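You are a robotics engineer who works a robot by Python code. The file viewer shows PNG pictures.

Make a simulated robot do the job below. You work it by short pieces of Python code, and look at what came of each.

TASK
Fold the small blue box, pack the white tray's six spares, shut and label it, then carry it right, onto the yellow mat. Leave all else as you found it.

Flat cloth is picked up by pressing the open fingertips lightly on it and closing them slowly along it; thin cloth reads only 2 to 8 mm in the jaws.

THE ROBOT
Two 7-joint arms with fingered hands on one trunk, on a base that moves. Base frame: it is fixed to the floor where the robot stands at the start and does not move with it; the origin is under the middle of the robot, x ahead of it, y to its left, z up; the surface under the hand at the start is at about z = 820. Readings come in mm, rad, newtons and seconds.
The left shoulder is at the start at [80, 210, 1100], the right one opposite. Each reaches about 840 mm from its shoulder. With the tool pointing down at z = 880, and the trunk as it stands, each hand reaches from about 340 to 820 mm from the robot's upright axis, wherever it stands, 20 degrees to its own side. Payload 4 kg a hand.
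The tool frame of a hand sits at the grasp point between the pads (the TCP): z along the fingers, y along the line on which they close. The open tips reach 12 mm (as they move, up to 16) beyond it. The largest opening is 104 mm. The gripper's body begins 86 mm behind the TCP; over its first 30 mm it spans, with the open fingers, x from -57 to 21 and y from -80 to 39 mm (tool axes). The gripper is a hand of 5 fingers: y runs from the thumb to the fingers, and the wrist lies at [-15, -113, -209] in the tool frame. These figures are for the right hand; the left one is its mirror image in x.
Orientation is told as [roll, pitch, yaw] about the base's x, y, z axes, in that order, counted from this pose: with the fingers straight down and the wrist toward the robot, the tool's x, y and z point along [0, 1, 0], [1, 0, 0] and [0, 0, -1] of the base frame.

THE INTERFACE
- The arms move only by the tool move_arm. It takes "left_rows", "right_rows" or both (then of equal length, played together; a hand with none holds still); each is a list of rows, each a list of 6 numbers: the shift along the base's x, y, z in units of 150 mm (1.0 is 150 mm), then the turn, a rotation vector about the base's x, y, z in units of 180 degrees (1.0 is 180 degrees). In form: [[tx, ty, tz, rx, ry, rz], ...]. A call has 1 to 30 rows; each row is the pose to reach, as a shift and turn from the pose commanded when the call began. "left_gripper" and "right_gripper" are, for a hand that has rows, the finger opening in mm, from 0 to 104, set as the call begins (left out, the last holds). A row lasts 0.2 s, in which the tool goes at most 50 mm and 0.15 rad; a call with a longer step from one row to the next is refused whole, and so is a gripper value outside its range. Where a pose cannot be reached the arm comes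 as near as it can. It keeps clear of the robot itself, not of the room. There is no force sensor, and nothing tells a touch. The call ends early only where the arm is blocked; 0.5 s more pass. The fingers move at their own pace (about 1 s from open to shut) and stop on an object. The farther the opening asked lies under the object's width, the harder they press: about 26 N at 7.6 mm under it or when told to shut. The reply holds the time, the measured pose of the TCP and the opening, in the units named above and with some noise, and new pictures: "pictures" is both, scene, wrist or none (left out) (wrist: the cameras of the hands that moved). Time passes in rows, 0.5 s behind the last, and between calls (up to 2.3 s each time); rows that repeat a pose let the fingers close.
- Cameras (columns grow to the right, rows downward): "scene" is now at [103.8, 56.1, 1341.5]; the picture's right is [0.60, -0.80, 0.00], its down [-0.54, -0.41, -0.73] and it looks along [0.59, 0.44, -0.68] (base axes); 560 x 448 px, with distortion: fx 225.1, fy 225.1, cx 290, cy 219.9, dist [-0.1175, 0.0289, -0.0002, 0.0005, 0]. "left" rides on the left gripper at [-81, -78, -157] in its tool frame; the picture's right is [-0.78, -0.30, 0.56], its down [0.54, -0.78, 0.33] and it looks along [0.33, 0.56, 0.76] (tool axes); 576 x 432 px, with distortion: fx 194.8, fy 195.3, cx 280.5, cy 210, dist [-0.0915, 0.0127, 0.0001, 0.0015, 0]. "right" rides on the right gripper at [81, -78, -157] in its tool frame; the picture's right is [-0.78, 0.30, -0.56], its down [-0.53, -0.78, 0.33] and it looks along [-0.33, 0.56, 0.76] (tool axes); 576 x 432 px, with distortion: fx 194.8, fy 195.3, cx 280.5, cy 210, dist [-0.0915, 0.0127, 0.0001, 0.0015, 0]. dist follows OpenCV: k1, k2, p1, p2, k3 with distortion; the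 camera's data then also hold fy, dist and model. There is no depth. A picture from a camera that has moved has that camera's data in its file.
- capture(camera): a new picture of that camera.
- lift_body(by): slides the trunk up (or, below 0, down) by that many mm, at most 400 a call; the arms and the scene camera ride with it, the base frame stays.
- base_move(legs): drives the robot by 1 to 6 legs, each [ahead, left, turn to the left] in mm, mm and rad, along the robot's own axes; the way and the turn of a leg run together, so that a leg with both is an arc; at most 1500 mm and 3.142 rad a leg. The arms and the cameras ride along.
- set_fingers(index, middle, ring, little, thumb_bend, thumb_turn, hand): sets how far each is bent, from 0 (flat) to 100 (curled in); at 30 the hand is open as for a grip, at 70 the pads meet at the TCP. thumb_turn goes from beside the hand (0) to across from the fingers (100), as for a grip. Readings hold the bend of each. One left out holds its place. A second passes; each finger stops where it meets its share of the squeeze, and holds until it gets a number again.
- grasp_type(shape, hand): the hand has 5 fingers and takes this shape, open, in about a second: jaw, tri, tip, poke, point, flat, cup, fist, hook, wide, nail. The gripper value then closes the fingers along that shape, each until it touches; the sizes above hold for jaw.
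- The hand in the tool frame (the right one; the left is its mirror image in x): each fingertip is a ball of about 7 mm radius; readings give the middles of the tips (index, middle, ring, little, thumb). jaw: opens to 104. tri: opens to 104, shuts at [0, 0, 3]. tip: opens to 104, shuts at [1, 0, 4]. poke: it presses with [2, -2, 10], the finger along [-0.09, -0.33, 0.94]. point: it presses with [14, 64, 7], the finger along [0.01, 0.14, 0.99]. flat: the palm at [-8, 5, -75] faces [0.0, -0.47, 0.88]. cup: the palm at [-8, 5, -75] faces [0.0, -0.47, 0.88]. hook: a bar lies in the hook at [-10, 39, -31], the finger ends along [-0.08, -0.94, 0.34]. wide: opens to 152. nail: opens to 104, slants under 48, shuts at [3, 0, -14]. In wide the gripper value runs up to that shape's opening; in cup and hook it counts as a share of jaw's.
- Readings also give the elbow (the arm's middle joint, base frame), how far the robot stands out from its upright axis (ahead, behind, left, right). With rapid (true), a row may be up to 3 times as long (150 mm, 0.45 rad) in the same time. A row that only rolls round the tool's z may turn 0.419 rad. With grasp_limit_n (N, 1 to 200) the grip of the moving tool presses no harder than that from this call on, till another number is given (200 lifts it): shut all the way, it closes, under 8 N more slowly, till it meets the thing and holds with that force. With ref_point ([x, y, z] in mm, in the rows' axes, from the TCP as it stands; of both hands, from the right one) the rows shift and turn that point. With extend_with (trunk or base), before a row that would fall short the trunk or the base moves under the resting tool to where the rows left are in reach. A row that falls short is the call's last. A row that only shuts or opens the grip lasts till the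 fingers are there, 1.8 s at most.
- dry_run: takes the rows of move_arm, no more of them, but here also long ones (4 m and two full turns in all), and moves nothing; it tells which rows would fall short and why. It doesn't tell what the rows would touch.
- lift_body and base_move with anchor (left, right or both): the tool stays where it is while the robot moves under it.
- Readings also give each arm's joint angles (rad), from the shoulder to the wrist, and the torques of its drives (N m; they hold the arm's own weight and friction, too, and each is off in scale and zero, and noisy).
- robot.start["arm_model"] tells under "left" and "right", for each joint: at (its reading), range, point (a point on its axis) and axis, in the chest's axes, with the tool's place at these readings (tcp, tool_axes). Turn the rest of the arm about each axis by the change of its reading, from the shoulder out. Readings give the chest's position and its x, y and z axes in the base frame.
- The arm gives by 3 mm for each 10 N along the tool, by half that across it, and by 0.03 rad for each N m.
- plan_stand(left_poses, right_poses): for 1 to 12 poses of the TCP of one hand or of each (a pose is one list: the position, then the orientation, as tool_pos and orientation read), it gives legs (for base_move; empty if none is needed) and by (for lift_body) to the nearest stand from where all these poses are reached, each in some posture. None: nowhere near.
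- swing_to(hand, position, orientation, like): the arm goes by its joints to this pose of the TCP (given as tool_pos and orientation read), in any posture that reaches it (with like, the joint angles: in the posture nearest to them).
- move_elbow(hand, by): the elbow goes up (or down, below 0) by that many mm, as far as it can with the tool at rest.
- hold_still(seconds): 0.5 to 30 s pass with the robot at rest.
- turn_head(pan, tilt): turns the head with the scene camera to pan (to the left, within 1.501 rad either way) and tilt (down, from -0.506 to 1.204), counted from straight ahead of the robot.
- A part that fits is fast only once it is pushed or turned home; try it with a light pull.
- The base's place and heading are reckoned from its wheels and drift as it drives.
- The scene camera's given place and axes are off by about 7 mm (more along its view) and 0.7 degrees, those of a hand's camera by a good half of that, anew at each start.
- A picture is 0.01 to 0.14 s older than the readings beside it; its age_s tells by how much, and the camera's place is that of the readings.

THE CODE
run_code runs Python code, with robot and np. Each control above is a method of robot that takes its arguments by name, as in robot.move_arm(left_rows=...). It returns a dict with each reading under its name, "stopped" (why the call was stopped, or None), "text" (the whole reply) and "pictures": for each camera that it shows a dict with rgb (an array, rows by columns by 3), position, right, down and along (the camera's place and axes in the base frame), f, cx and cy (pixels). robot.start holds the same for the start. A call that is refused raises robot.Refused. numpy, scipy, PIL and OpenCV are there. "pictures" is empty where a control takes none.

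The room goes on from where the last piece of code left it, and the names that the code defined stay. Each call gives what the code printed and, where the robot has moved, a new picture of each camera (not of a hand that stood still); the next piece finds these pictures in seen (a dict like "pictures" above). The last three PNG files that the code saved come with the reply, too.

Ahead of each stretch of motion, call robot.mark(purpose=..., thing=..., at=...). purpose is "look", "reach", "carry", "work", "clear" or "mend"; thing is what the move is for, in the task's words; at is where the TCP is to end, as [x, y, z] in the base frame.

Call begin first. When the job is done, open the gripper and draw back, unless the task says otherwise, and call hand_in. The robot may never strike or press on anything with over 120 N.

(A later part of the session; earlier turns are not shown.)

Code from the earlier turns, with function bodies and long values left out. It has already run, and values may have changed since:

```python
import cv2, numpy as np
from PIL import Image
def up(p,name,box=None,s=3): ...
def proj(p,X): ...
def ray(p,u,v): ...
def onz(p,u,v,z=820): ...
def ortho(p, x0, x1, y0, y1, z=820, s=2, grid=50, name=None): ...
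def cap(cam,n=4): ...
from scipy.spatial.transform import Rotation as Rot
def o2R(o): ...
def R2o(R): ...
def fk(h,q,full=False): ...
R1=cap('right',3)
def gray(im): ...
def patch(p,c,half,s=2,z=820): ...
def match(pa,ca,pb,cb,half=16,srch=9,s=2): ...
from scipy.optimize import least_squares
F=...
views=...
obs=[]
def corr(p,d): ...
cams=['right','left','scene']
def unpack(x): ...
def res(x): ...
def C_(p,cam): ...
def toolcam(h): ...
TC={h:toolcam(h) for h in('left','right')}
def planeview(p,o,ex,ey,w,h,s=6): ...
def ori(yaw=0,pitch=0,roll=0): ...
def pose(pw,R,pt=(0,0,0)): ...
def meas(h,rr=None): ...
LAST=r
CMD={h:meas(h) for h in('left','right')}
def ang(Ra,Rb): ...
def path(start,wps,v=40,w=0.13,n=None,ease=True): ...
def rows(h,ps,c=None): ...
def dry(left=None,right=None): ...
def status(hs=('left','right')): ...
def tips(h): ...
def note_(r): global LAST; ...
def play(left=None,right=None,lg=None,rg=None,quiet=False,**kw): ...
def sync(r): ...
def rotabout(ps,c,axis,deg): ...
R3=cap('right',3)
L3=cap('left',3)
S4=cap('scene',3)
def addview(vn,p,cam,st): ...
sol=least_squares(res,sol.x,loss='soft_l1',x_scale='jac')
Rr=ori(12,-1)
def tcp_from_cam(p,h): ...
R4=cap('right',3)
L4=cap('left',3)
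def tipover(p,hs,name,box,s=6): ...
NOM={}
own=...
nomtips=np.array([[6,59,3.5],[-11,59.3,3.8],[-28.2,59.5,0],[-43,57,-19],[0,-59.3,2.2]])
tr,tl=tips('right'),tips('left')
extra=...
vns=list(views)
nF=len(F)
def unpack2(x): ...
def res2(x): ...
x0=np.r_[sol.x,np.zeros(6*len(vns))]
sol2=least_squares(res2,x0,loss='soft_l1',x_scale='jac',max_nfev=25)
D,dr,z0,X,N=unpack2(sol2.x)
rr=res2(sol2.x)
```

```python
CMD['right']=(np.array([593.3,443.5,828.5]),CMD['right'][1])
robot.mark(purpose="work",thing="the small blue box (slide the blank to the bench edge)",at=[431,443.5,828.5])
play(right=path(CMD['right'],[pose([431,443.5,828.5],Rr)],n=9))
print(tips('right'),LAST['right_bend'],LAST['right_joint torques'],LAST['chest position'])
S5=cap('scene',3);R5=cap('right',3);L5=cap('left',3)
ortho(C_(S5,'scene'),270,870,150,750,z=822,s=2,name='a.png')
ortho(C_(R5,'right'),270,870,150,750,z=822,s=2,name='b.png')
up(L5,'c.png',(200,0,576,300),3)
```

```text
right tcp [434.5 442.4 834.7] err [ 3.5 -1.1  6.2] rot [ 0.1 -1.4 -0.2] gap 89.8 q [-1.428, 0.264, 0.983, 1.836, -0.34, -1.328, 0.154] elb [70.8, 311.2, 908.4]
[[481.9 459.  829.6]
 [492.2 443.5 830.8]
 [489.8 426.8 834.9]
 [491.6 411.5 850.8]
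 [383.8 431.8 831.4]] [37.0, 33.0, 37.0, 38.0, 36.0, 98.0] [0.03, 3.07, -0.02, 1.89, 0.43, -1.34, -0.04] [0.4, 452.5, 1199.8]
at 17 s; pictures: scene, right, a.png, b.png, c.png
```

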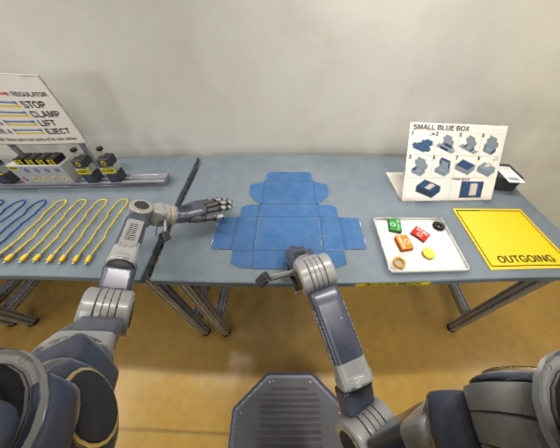

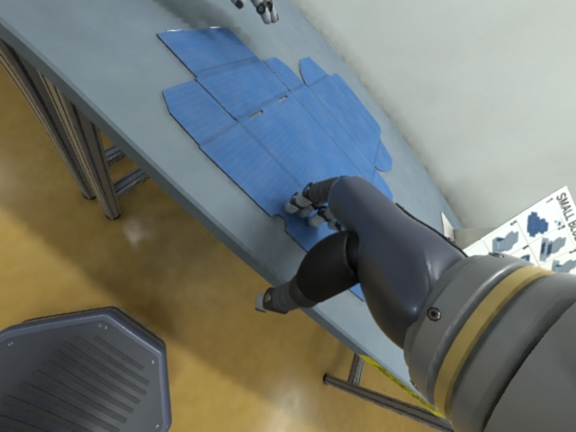

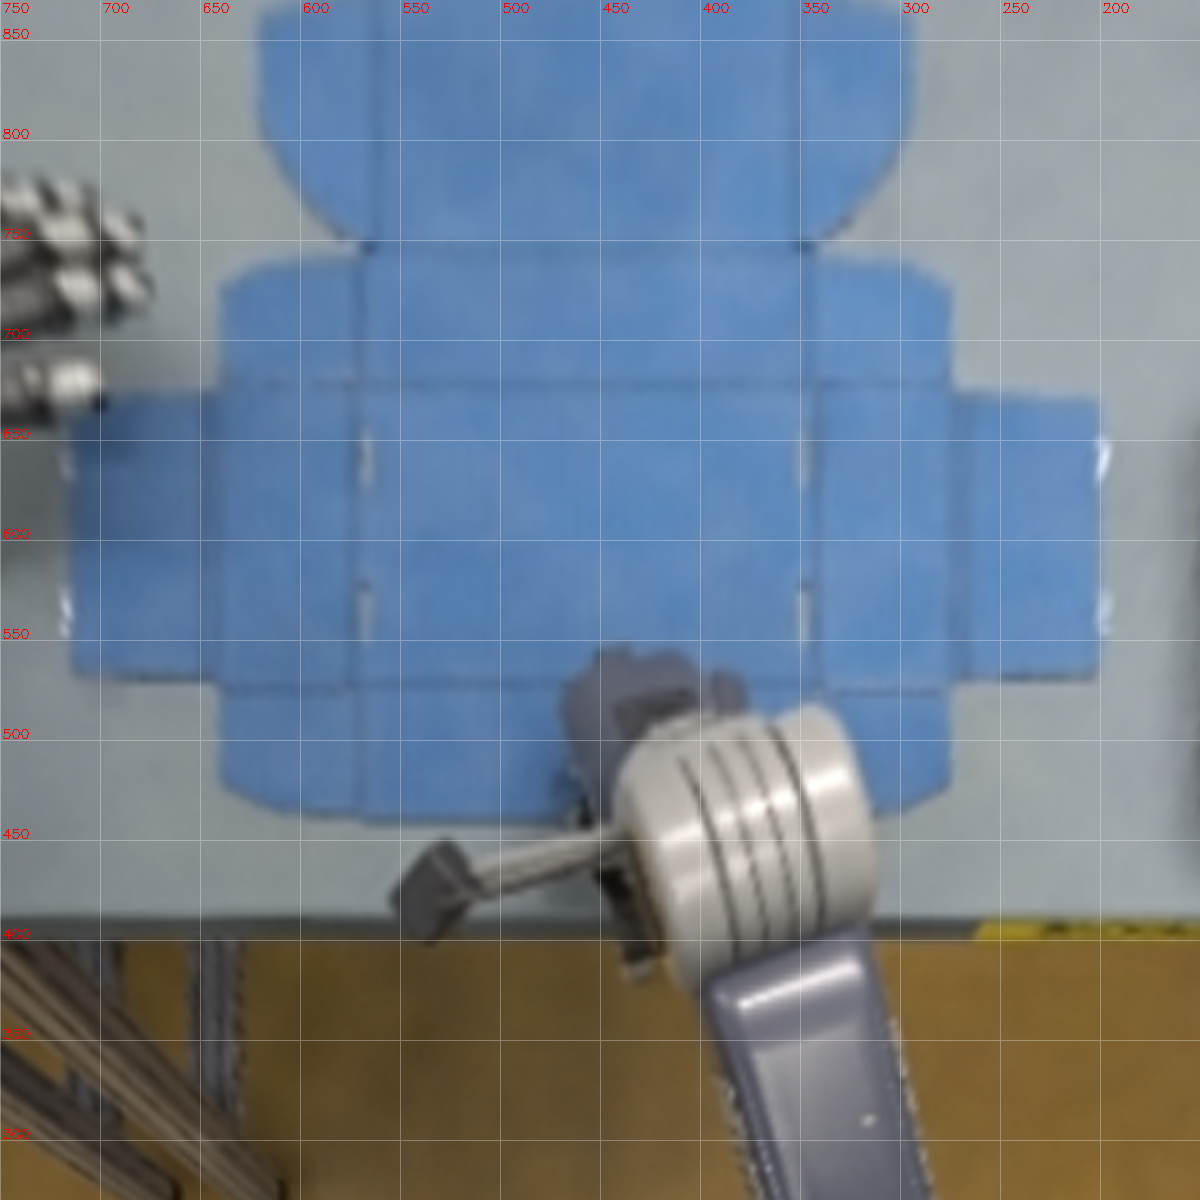

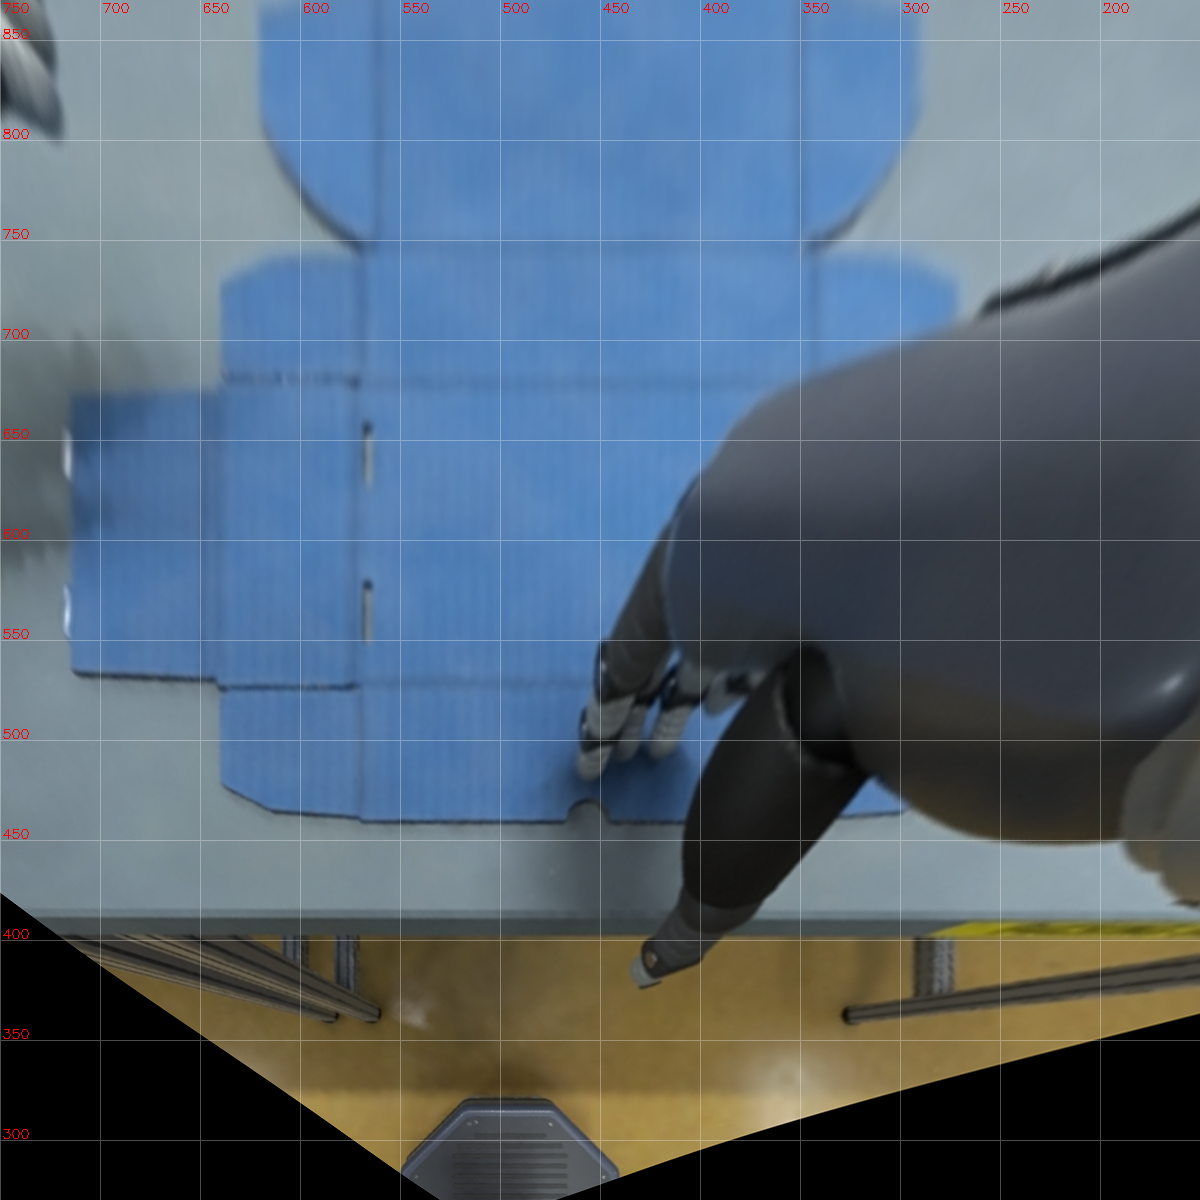

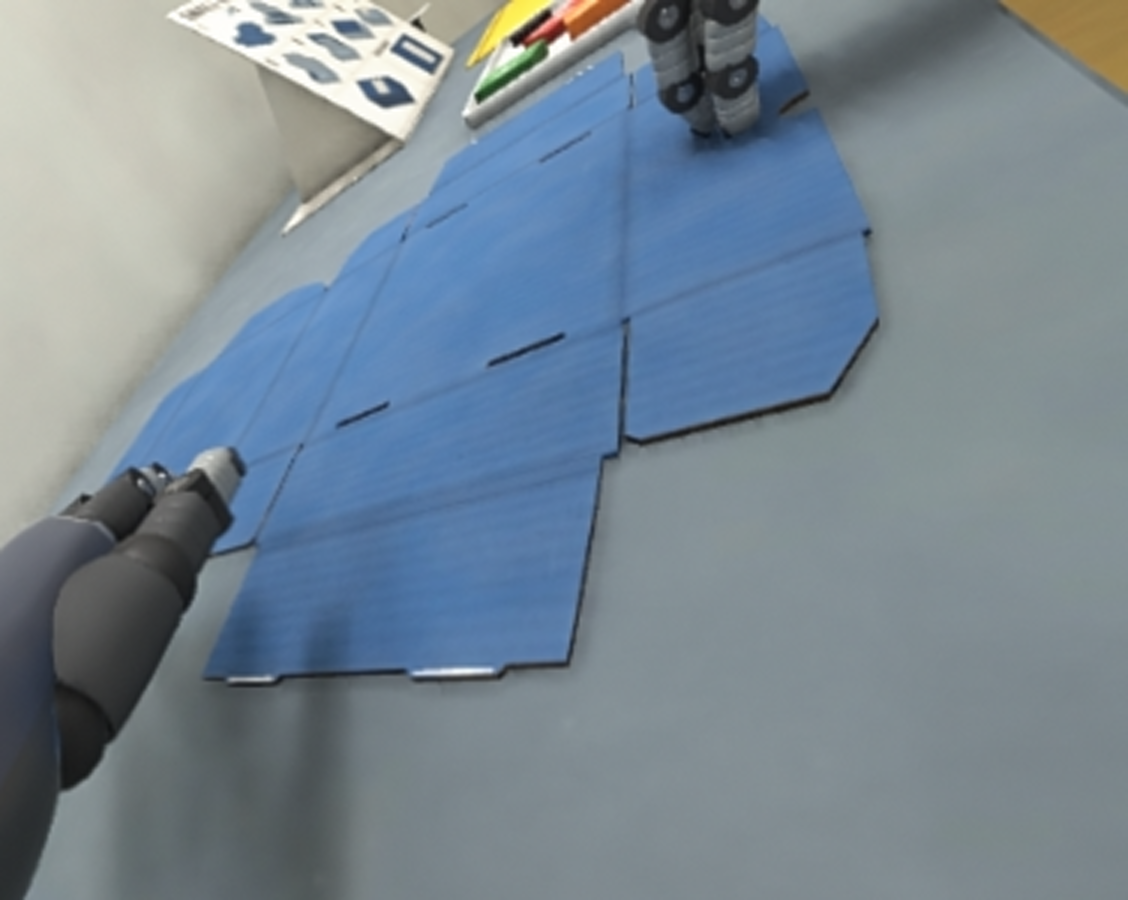

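```python
print(LAST['text'])
FREE=[('right',[-1.168,1.129,0.368,1.66,-0.958,-2.012,0.168],[0.05,11.73,-1.33,2.25,0,0.9,0.07]),
('left',[1.449,1.028,-0.478,1.876,1.157,-2.012,-0.14],[0.45,11.2,2.27,1.47,0.22,0.79,-0.17]),
('right',[-0.874,0.764,0.864,1.279,-0.456,-1.155,-0.187],[-0.35,10.97,-1.7,5.93,0.34,0.83,0.07]),
('left',LAST['left_joint angles'],LAST['left_joint torques'])]
def greg(h,q):
    p,R,pts,ax=fk(h,q,True); s=1 if h=='right' else -1; g=np.array([0,0,9.81]); A=np.zeros((7,8))
    el,wr=pts[3],pts[5]
    for i in range(7):
        t=lambda c:ax[i]@np.cross((c-pts[i])/1000,g)
        d=lambda v:ax[i]@np.cross(v/1000,g)
        if i<3: A[i,0]=t(el); A[i,1]=d(pts[1]-el)*(i<3)
        if i<5: A[i,2]=t((el+wr)/2)
        if i<5: A[i,3]=t(wr)
        A[i,4]=t(wr+0.4*(p-wr))
        A[i,5]=d(R[:,0]*s*50);A[i,6]=d(R[:,1]*50);A[i,7]=d(R[:,2]*50)
    return A
def gfit():
    global GP
    A=np.vstack([greg(h,q) for h,q,t in FREE]);b=np.concatenate([t for h,q,t in FREE]); w=np.tile([1,1,1,1,3,3,3],len(FREE))
    GP=np.linalg.lstsq(np.vstack([A*w[:,None],.05*np.eye(8)]),np.r_[b*w,np.zeros(8)],rcond=None)[0]
    return (A@GP-b).reshape(-1,7).round(2)
print(gfit(),GP)
def force(h,pt,q=None,t=None):
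    q=q or LAST[h+'_joint angles'];t=t or LAST[h+'_joint torques']
    p,R,pts,ax=fk(h,q,True); c=p+R@np.array(pt,float)
    J=np.array([np.cross(ax[i],(c-pts[i])/1000) for i in range(7)]); w=np.array([1,1,1,1,3,3,3])
    e=greg(h,q)@GP-np.array(t)
    f=np.linalg.lstsq(J*w[:,None],e*w,rcond=None)[0]
    return f.round(1),(e-J@f).round(2)
print('now',force('right',[0,52,11]))
print('touch',force('right',[0,50,11],[-0.864,0.752,0.864,1.239,-0.452,-1.115,-0.173],[-0.98,7.12,-0.38,2.25,0.29,-0.09,0.1]))
up(L5,'a.png',(260,90,510,240),6)
up(R5,'b.png',(145,15,345,255),5)
```

```text
time_s: 16.7
left_tool_pos: [631.8, 735.6, 821.8]
left_orientation: [0.005, -0.348, -0.959]
left_finger_gap: 96.0
left_shape: flat
left_bend: [1.0, 0.0, 0.0, 2.0, 70.0, 0.0]
left_fingertips: [[-12.1, 96.1, -24.0], [10.1, 105.7, -19.7], [31.9, 97.9, -23.8], [54.3, 73.3, -32.6], [-41.1, 56.6, -46.9]]
left_joint angles: [0.672, 0.922, -0.71, 0.62, 1.562, -1.215, -1.517]
left_joint torques: [0.24, 15.18, 2.25, 5.21, 1.24, -0.01, -0.2]
left_elbow: [245.9, 815.6, 1004.4]
right_tool_pos: [434.5, 442.4, 834.7]
right_orientation: [-0.003, -0.006, 0.206]
right_finger_gap: 89.8
right_shape: jaw
right_bend: [37.0, 33.0, 37.0, 38.0, 36.0, 98.0]
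right_fingertips: [[6.6, 49.8, 5.4], [-10.7, 56.7, 4.3], [-26.6, 50.9, 0.2], [-42.0, 49.7, -15.7], [0.0, -51.8, 3.0]]
right_joint angles: [-1.428, 0.264, 0.983, 1.836, -0.34, -1.328, 0.154]
right_joint torques: [0.03, 3.07, -0.02, 1.89, 0.43, -1.34, -0.04]
right_elbow: [70.8, 311.2, 908.4]
right joints allow a turn about the tool's z of: [2.967, -1.745]
trunk travel left (down, up): [-575.0, 265.0]
robot x, y, heading: [-6.1, 447.5, 0.005]
stands out: [722.0, 270.0, 497.0, 282.0]
chest position: [0.4, 452.5, 1199.8]
chest axes: [[1.0, 0.003, -0.002], [-0.0031, 1.0, -0.0011], [0.002, 0.0011, 1.0]]
head pan, tilt: [0.002, 0.852]
[[-0.05  0.58 -0.85 -0.26 -0.07 -0.11 -0.08]
 [-0.46 -0.46  0.11 -0.06 -0.19  0.01  0.16]
 [ 0.34  1.03 -1.06 -0.82 -0.13 -0.03 -0.08]
 [-0.22 -0.97  0.25 -0.04 -0.03  0.11  0.18]] [ 0.9309 -0.5327  1.5539 -0.5086  1.597  -0.2245  0.1829  1.0726]
now (array([3.5, 0.3, 8.2]), array([-0.64, -0.22, -0.6 , -0.18, -0.2 ,  0.04, -0.09]))
touch (array([-2.9, -1.8, 10.2]), array([ 0.58,  0.76, -0.82, -0.92, -0.13, -0.1 , -0.16]))
at 17 s; pictures: a.png, b.png
```

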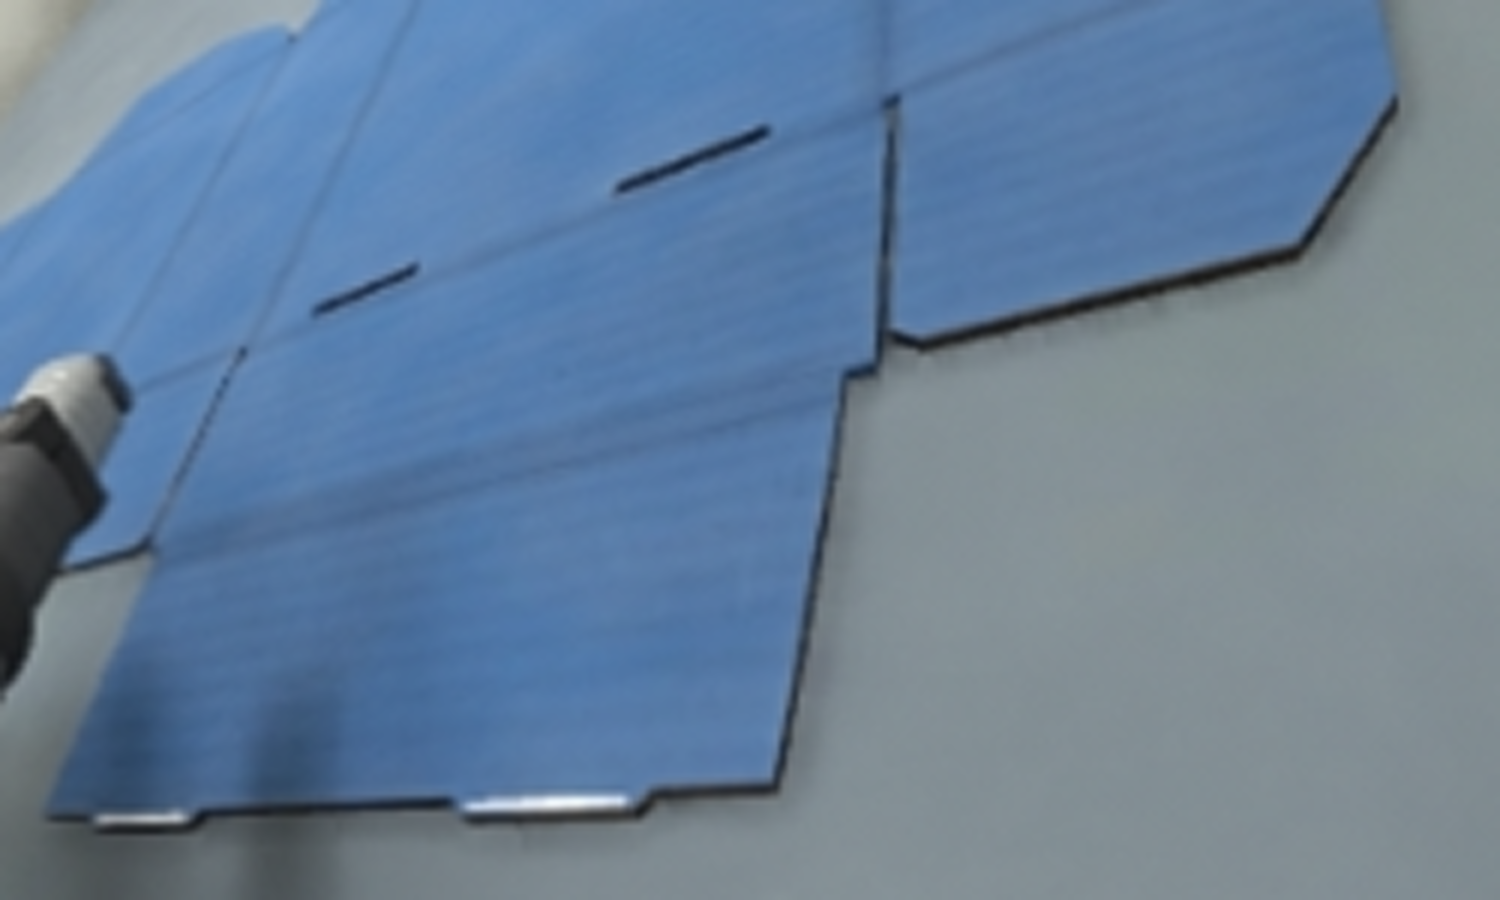

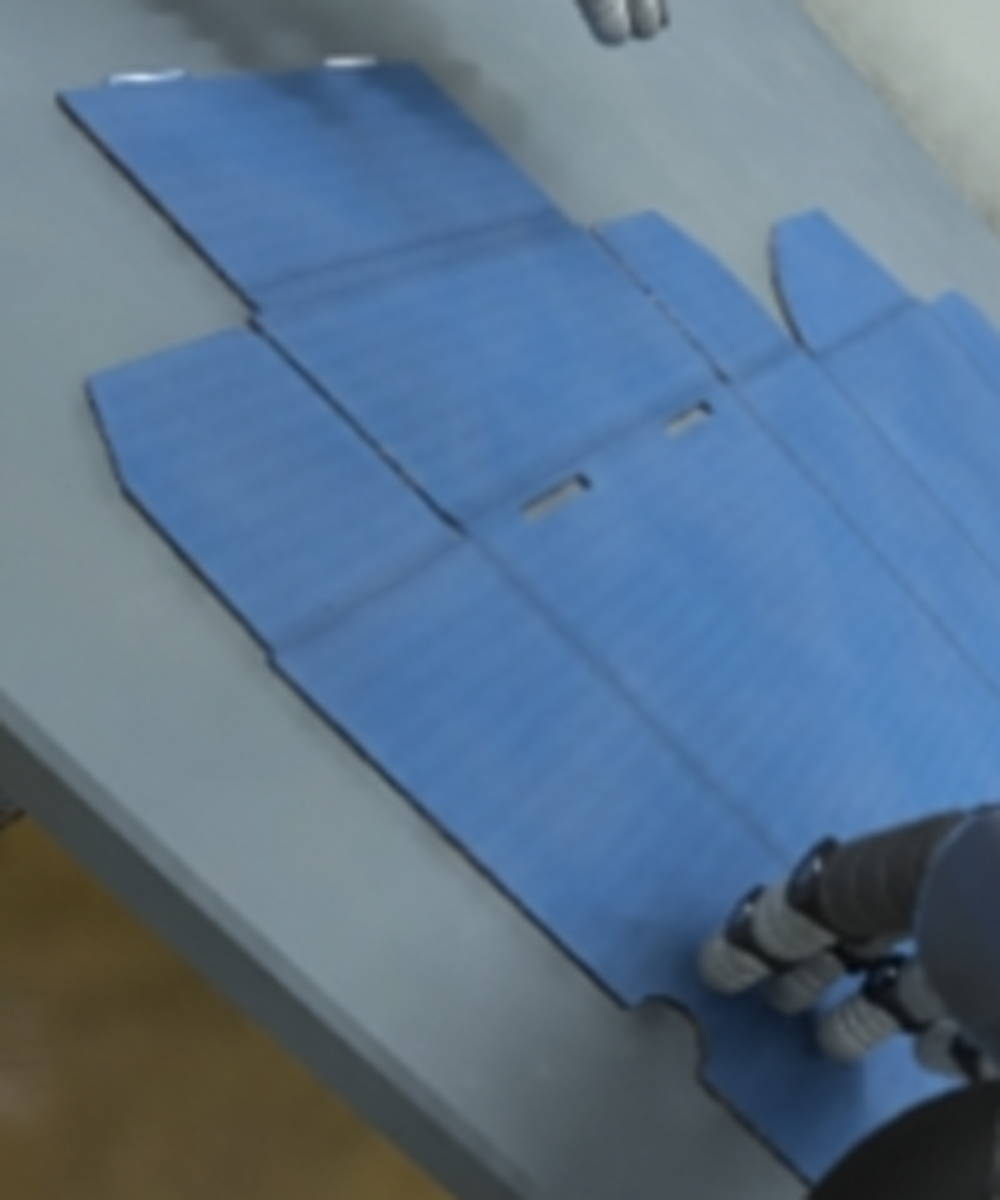

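```python
MID_FLAT=np.array([10.1,105.7,-19.7]); TH=np.array([-41.1,56.6,-46.9])
IDX86=np.array([6.6,49.8,5.4])
Rr2=ori(4,-8); Rl2=ori(-25,-10)
robot.mark(purpose="mend",thing="the small blue box (fingertips behind its side flaps, as the press slipped)",at=list(pose([687,243,825],Rr2,IDX86)[0]))
c=CMD['right']
pr=path(c,[(c[0]+[12,-10,28],c[1]),pose([660,265,872],Rr2,IDX86),pose([687,243,845],Rr2,IDX86),pose([687,243,825],Rr2,IDX86)],v=36)
pl=path(CMD['left'],[pose([689,680,862],ori(-32,-4),MID_FLAT),pose([687,680,843],Rl2,MID_FLAT),pose([687,680,825],Rl2,MID_FLAT)],n=len(pr))
print(len(pr),len(pl)); dry(left=pl,right=pr)
play(left=pl,right=pr)
print(tips('right'),tips('left'),force('right',IDX86),force('left',MID_FLAT))
S6=cap('scene',2);R6=cap('right',2);L6=cap('left',2)
up(R6,'a.png',(180,120,400,340),4);up(L6,'b.png',(180,100,400,320),4)
```

```text
11 11
every row is in reach
left fingertips at the last pose, as now bent (base frame): [[668.0, 664.0, 831.0], [686.0, 680.0, 825.0], [688.0, 703.0, 830.0], [677.0, 732.0, 843.0], [624.0, 653.0, 860.0]]
right fingertips at the last pose, as now bent (base frame): [[687.0, 241.0, 827.0], [694.0, 225.0, 826.0], [691.0, 208.0, 830.0], [693.0, 194.0, 845.0], [587.0, 228.0, 842.0]]
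left tcp [584.8 716.3 824.9] err [-0.5  0.   0.9] rot [ 0.1 -0.1 -0.1] gap 96.0 q [0.757, 0.901, -1.077, 1.18, 0.88, -1.216, -0.253] elb [233.3, 833.2, 1007.1]
right tcp [637.6 233.1 838.7] err [-1.4  0.1  1.4] rot [-0.1  0.1  0.2] gap 86.9 q [-0.356, 0.909, 0.888, 1.068, -0.431, -1.262, -0.492] elb [289.9, 336.5, 1004.9]
[[685.5 243.3 826.3]
 [687.3 225.9 827.8]
 [689.8 210.3 831.4]
 [692.  195.  847.3]
 [586.  229.3 843. ]] [[669.2 663.5 831.9]
 [686.5 679.9 826. ]
 [689.4 702.6 831.5]
 [678.4 731.7 844.2]
 [625.2 652.  861.2]] (array([-1.2,  0.2,  0.9]), array([ 0.47,  0.72, -0.93, -1.22, -0.15, -0.06, -0.09])) (array([ 1.1,  0.1, -1.6]), array([-0.72,  0.28,  0.24,  0.08, -0.12, -0.11,  0.14]))
at 19 s; pictures: scene, right, left, a.png, b.png
```

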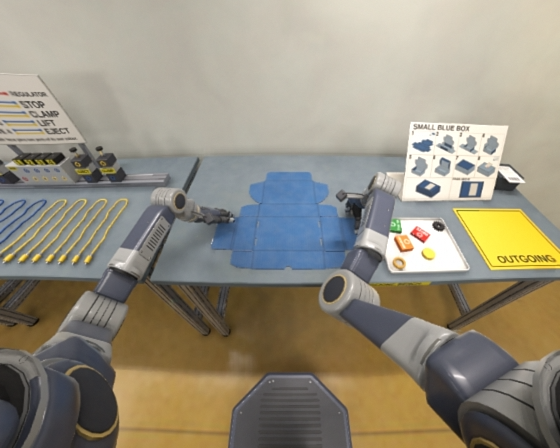

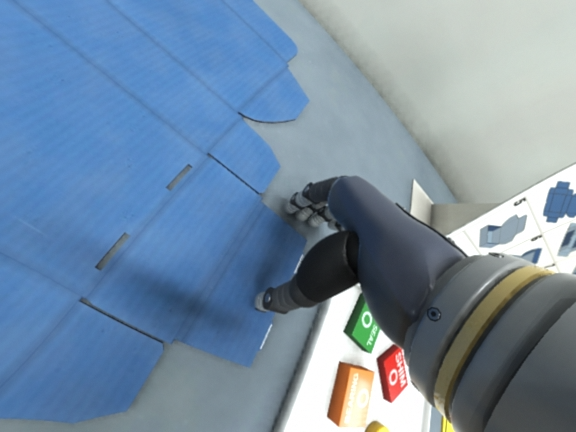

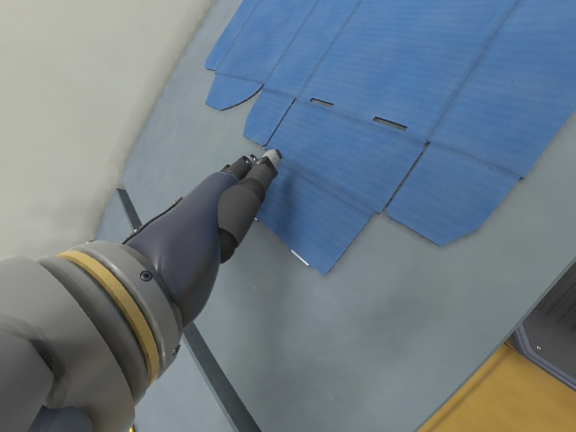

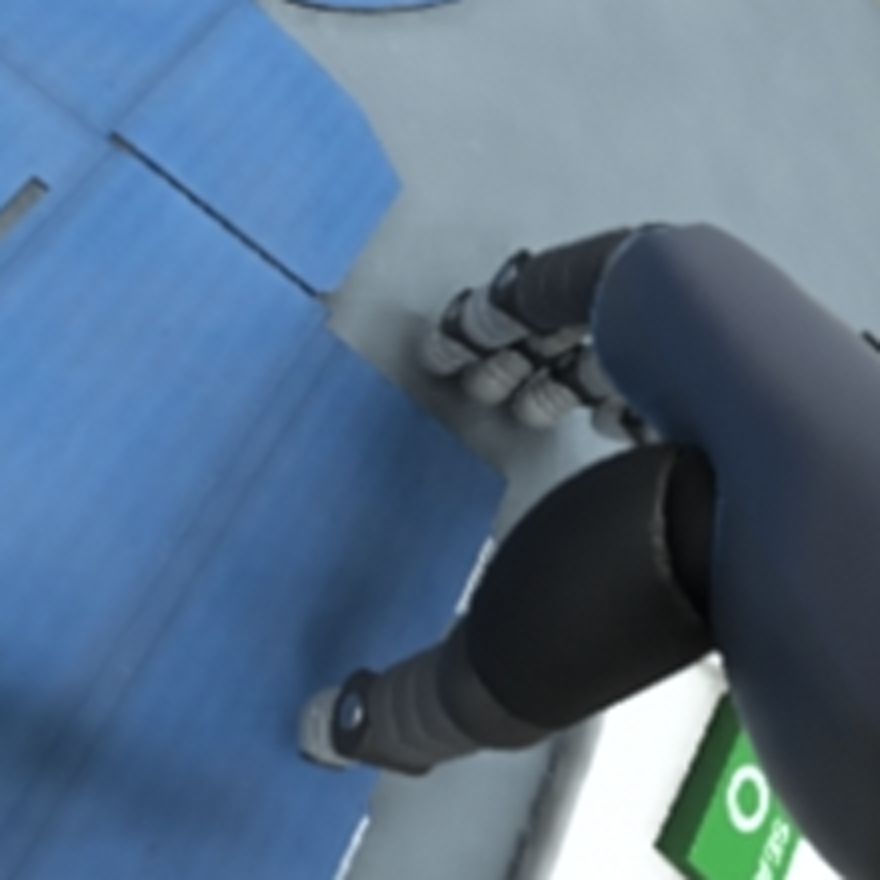

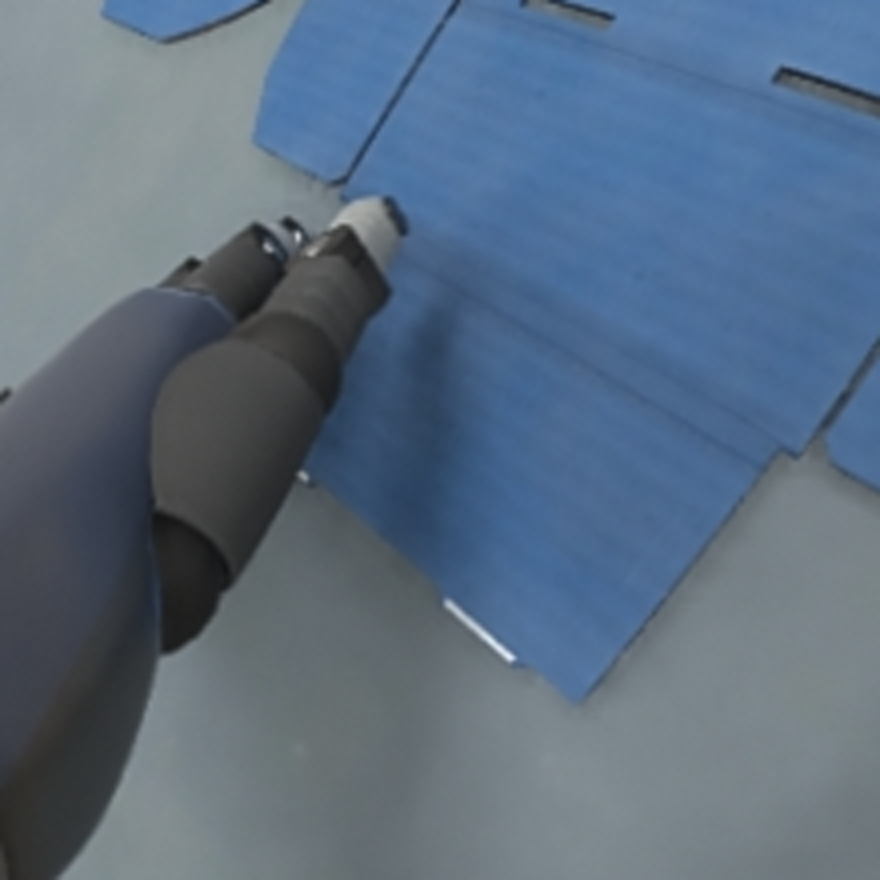

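```python
robot.mark(purpose="work",thing="the small blue box (draw the blank to the bench edge by its side flaps)",at=list(pose([627,243,822.5],Rr2,IDX86)[0]))
Rl3=ori(-25,-15)
pr=path(CMD['right'],[pose([680,243,822.5],Rr2,IDX86),pose([627,243,822.5],Rr2,IDX86)],n=6)
pl=path(CMD['left'],[pose([680,680,822],ori(-25,-11),MID_FLAT),pose([627,680,822],Rl3,MID_FLAT)],n=6)
play(left=pl,right=pr)
print(tips('right'),tips('left'),force('right',IDX86),force('left',MID_FLAT))
S6=cap('scene',2);R6=cap('right',2);L6=cap('left',2)
ortho(C_(S6,'scene'),370,970,150,750,z=822,s=2,name='a.png')
```

```text
left tcp [525.1 715.7 830.1] err [-0.5 -0.4 -0.2] rot [-0.6 -0.9  0.2] gap 96.0 q [0.89, 0.817, -1.131, 1.412, 0.81, -1.37, -0.18] elb [197.0, 838.2, 990.9]
right tcp [581.1 232.3 839. ] err [ 2.1 -0.7  4.2] rot [ 0.  -1.   0.1] gap 86.7 q [-0.501, 0.75, 0.963, 1.375, -0.347, -1.361, -0.543] elb [240.4, 351.9, 974.1]
[[629.3 242.4 827.5]
 [631.  225.  829. ]
 [633.4 209.4 832.6]
 [635.2 194.1 848.5]
 [529.5 228.6 842.4]] [[609.9 663.1 830.3]
 [628.3 680.3 823.5]
 [629.5 702.2 829.1]
 [619.6 732.1 844.3]
 [568.  650.6 862.1]] (array([2.4, 0.9, 5.4]), array([-0.73,  0.12, -0.61, -0.09, -0.23,  0.05, -0.07])) (array([3.8, 0. , 1.9]), array([-0.08, -0.48,  0.26,  0.42, -0.09, -0.01,  0.08]))
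at 21 s; pictures: scene, right, left, a.png
```

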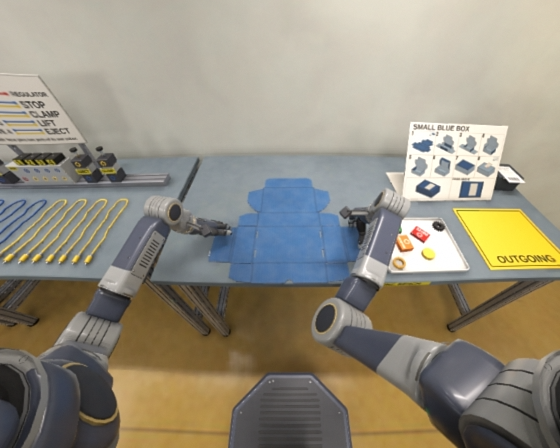

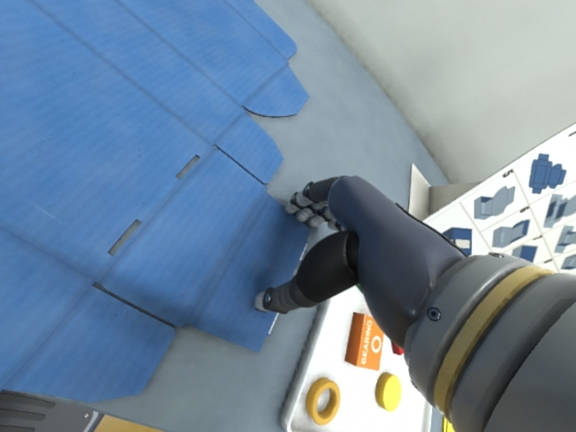

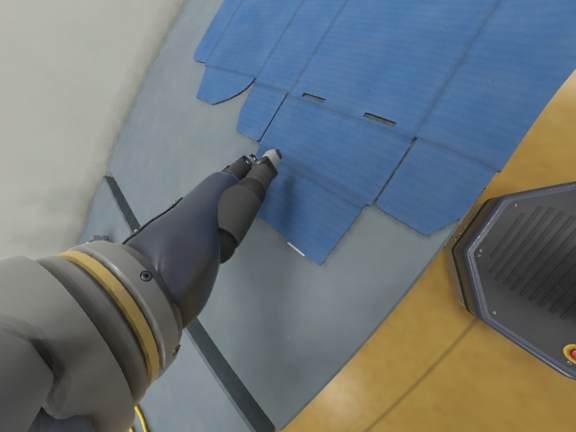

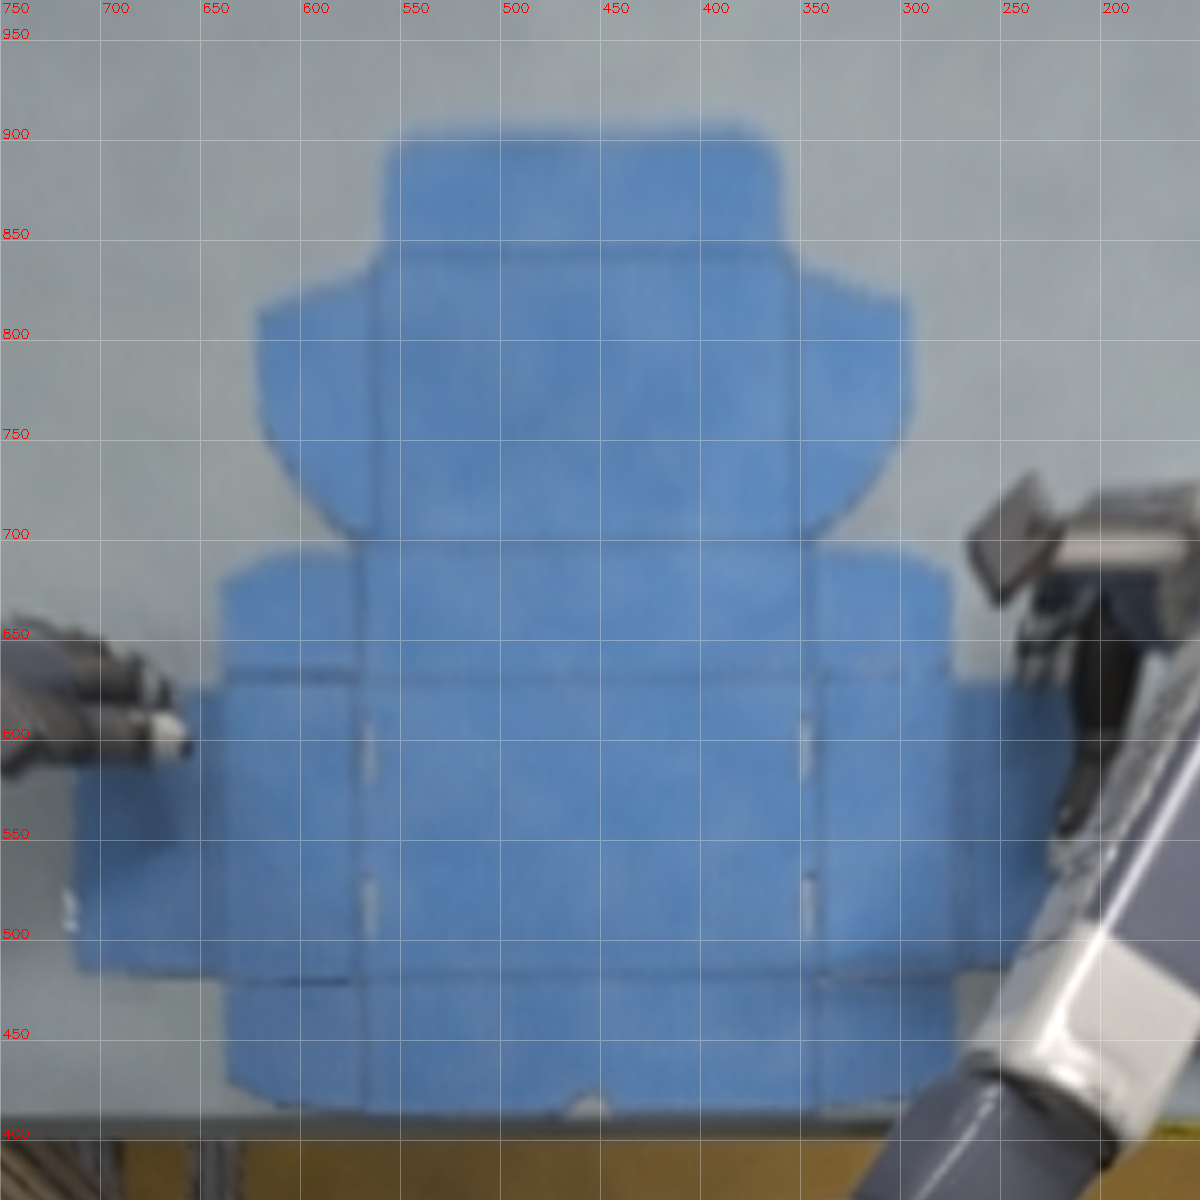

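```python
robot.mark(purpose="work",thing="the small blue box (draw the blank to the bench edge by its side flaps)",at=list(pose([510,243,823.5],Rr2,IDX86)[0]))
pr=path(CMD['right'],[pose([510,243,823.5],Rr2,IDX86)],n=7)
pl=path(CMD['left'],[pose([511,680,822.5],Rl3,MID_FLAT)],n=7)
play(left=pl,right=pr)
print(tips('right'),tips('left'),force('right',IDX86),force('left',MID_FLAT))
S6=cap('scene',2);R6=cap('right',2);L6=cap('left',2)
ortho(C_(S6,'scene'),250,850,150,750,z=822,s=2,name='a.png')
ortho(C_(R6,'right'),250,850,150,750,z=822,s=2,name='b.png')
```

```text
left tcp [406.8 715.6 833.7] err [-2.8 -0.5  2.9] rot [-0.5 -0.8  0.2] gap 96.0 q [1.354, 0.567, -1.367, 1.862, 0.684, -1.534, -0.216] elb [89.9, 819.6, 945.0]
right tcp [463.1 232.7 838. ] err [ 1.1 -0.3  2.2] rot [-0.2 -0.8  0.2] gap 86.1 q [-0.815, 0.401, 1.133, 1.848, -0.148, -1.532, -0.475] elb [141.6, 337.3, 921.5]
[[511.2 242.8 826.4]
 [513.3 225.  827.6]
 [515.4 209.9 831.5]
 [517.3 194.6 847.5]
 [411.5 228.9 841.5]] [[491.7 663.1 833.7]
 [507.9 680.9 826.6]
 [511.2 702.2 832.5]
 [502.  731.1 848.2]
 [449.8 650.6 865.6]] (array([ 1.4, -0. ,  4.9]), array([-0.69, -0.22, -0.44,  0.15, -0.13,  0.05, -0.08])) (array([4. , 0. , 0.4]), array([-0.7 , -0.33,  0.34,  0.33, -0.12, -0.08,  0.13]))
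at 23 s; pictures: scene, right, left, a.png, b.png
```

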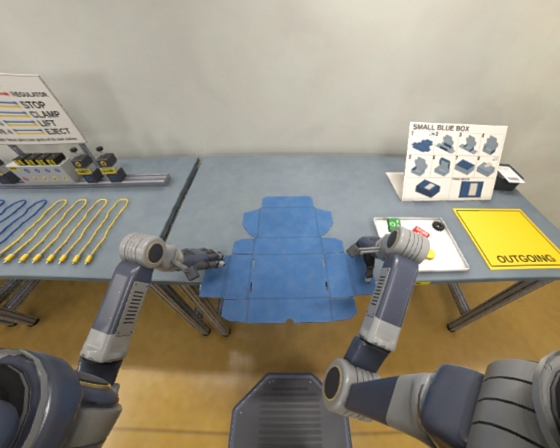

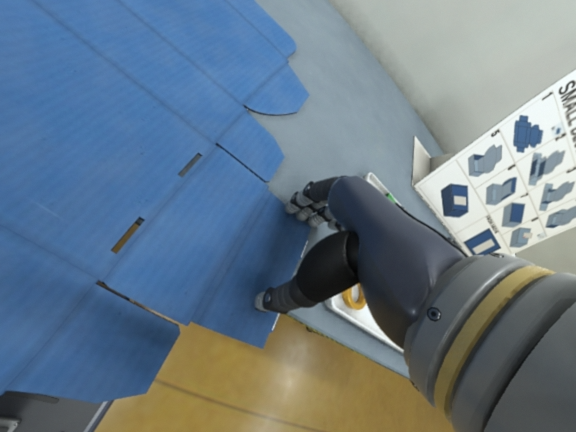

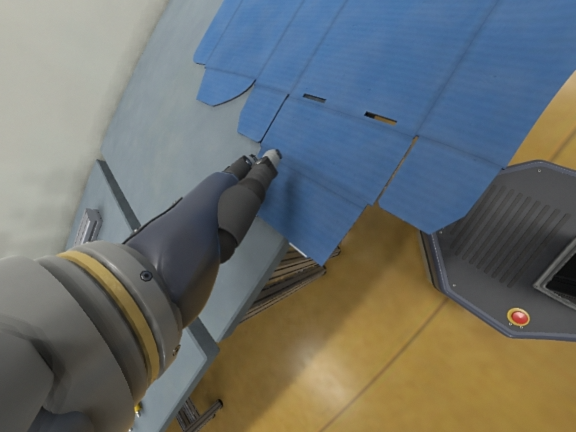

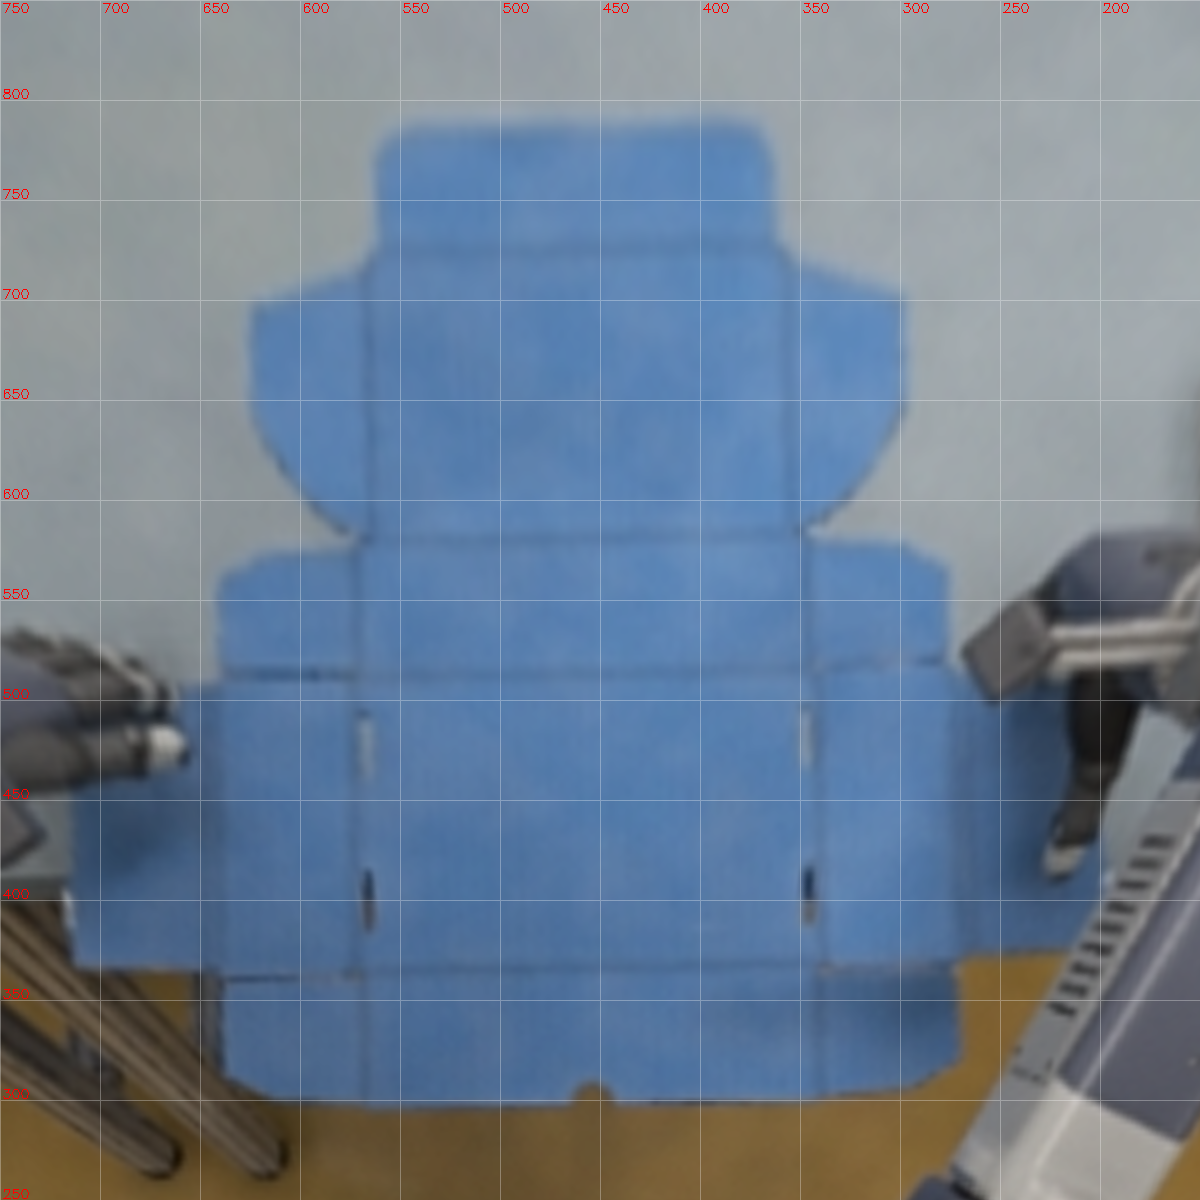

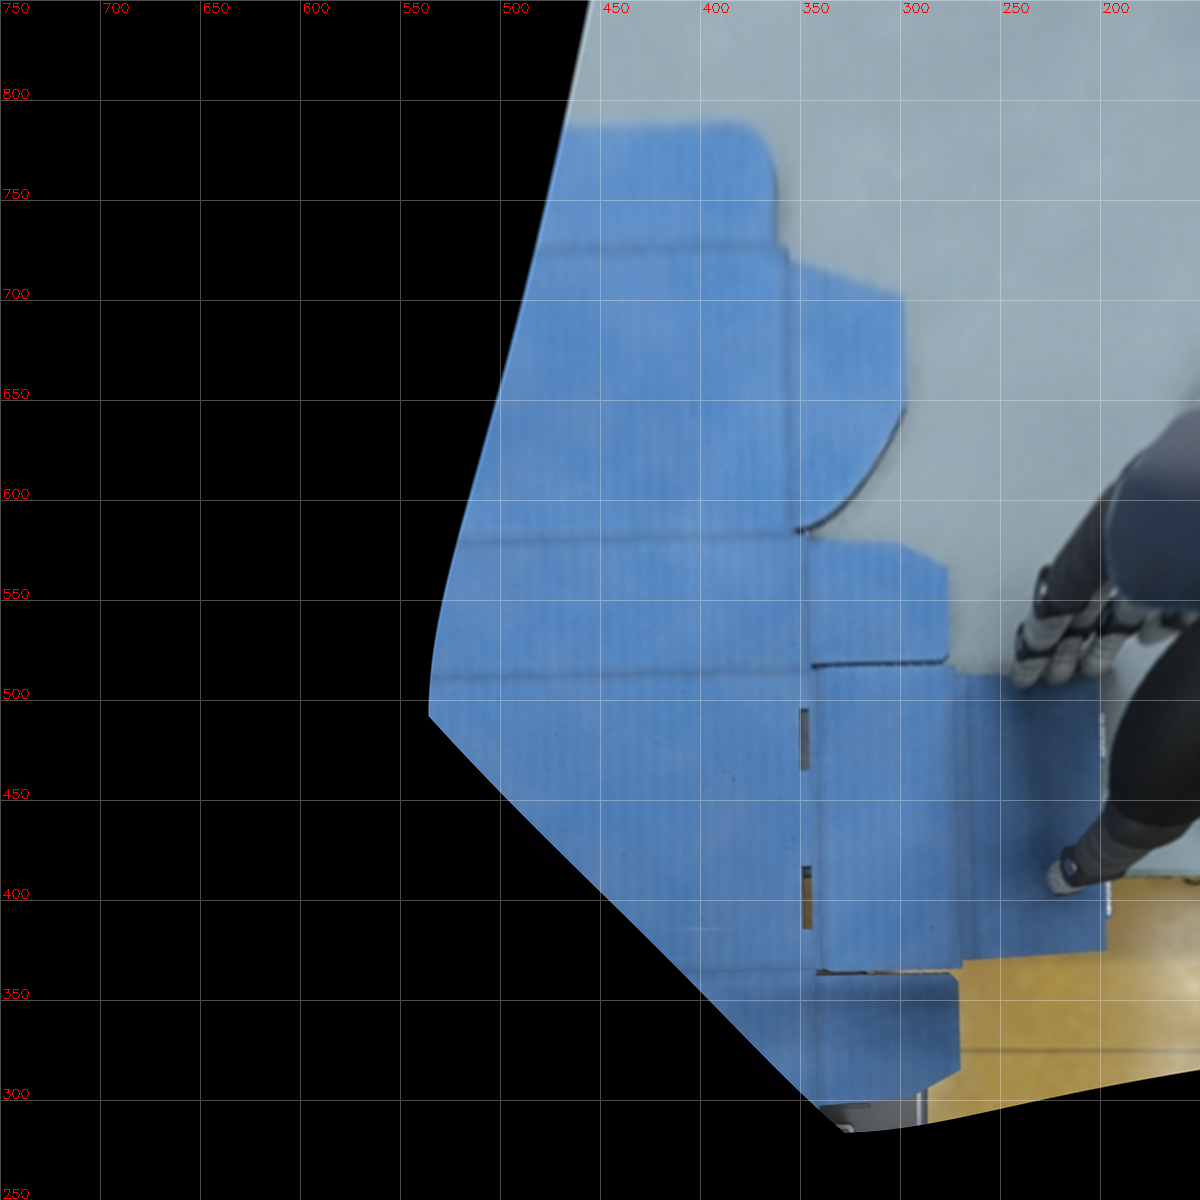

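```python
TH86=np.array([0,-51,3.])
Rr=ori(12,2)
B0=pose([376,436,829.5],Rr,TH86)
B1=pose([378.5,436,820.5],ori(12,17),TH86)
robot.mark(purpose="work",thing="the small blue box (tip the blank over the bench edge to get under its lid)",at=list(B1[0]))
c=CMD['right']
pr=path(c,[(c[0]+[3,6,25],c[1]),(B0[0]+[5,-40,32],ori(10,0)),(B0[0]+[0,0,12],Rr),B0],v=36)
pr+=path(B0,[B1],n=5)
c=CMD['left']; Rl=ori(-55,20)
pl=path(c,[(c[0]+[6,5,22],c[1]),pose([590,675,862],ori(-48,10),TH),pose([613,662,841],Rl,TH)],n=len(pr)-2)
dry(left=pl,right=pr)
play(left=pl,right=pr)
print(tips('right'),tips('left'),force('right',TH86),force('left',MID_FLAT))
S6=cap('scene',2);R6=cap('right',2);L6=cap('left',2)
up(L6,'a.png',(150,0,576,300),3); up(S6,'b.png',(150,150,400,350),4)
```

```text
every row is in reach
left fingertips at the last pose, as now bent (base frame): [[661.0, 642.0, 833.0], [686.0, 647.0, 831.0], [698.0, 666.0, 833.0], [702.0, 700.0, 834.0], [611.0, 663.0, 841.0]]
right fingertips at the last pose, as now bent (base frame): [[472.0, 461.0, 849.0], [476.0, 444.0, 850.0], [478.0, 429.0, 853.0], [476.0, 413.0, 867.0], [377.0, 435.0, 821.0]]
left tcp [624.9 715.8 775.8] err [-0.5 -0.2 -1.8] rot [-0.   0.3 -0. ] gap 96.0 q [0.646, 0.881, -0.799, 0.552, 1.66, -1.129, -1.604] elb [245.4, 807.5, 1001.6]
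right tcp [424.8 445.4 839.9] err [-0.5 -0.6  1.6] rot [ 0.3  0.5 -0. ] gap 86.1 q [-1.541, -0.117, 0.791, 1.946, -0.429, -1.072, 0.634] elb [62.7, 193.4, 902.1]
[[471.6 462.  849. ]
 [474.9 444.9 849.8]
 [478.1 429.4 854. ]
 [475.8 413.1 868.8]
 [378.3 433.9 822.4]] [[662.3 641.6 831. ]
 [688.1 645.2 829.2]
 [699.1 665.2 830.7]
 [702.7 699.2 832.3]
 [612.9 661.8 839.3]] (array([-0.1,  0.4,  1. ]), array([-0.98, -0.13, -0.35, -0.15, -0.22,  0.  , -0.03])) (array([ 1.1, -0.4, -1.1]), array([ 0.28, -0.81,  0.36,  0.34,  0.07,  0.02,  0.14]))
at 26 s; pictures: scene, right, left, a.png, b.png
```

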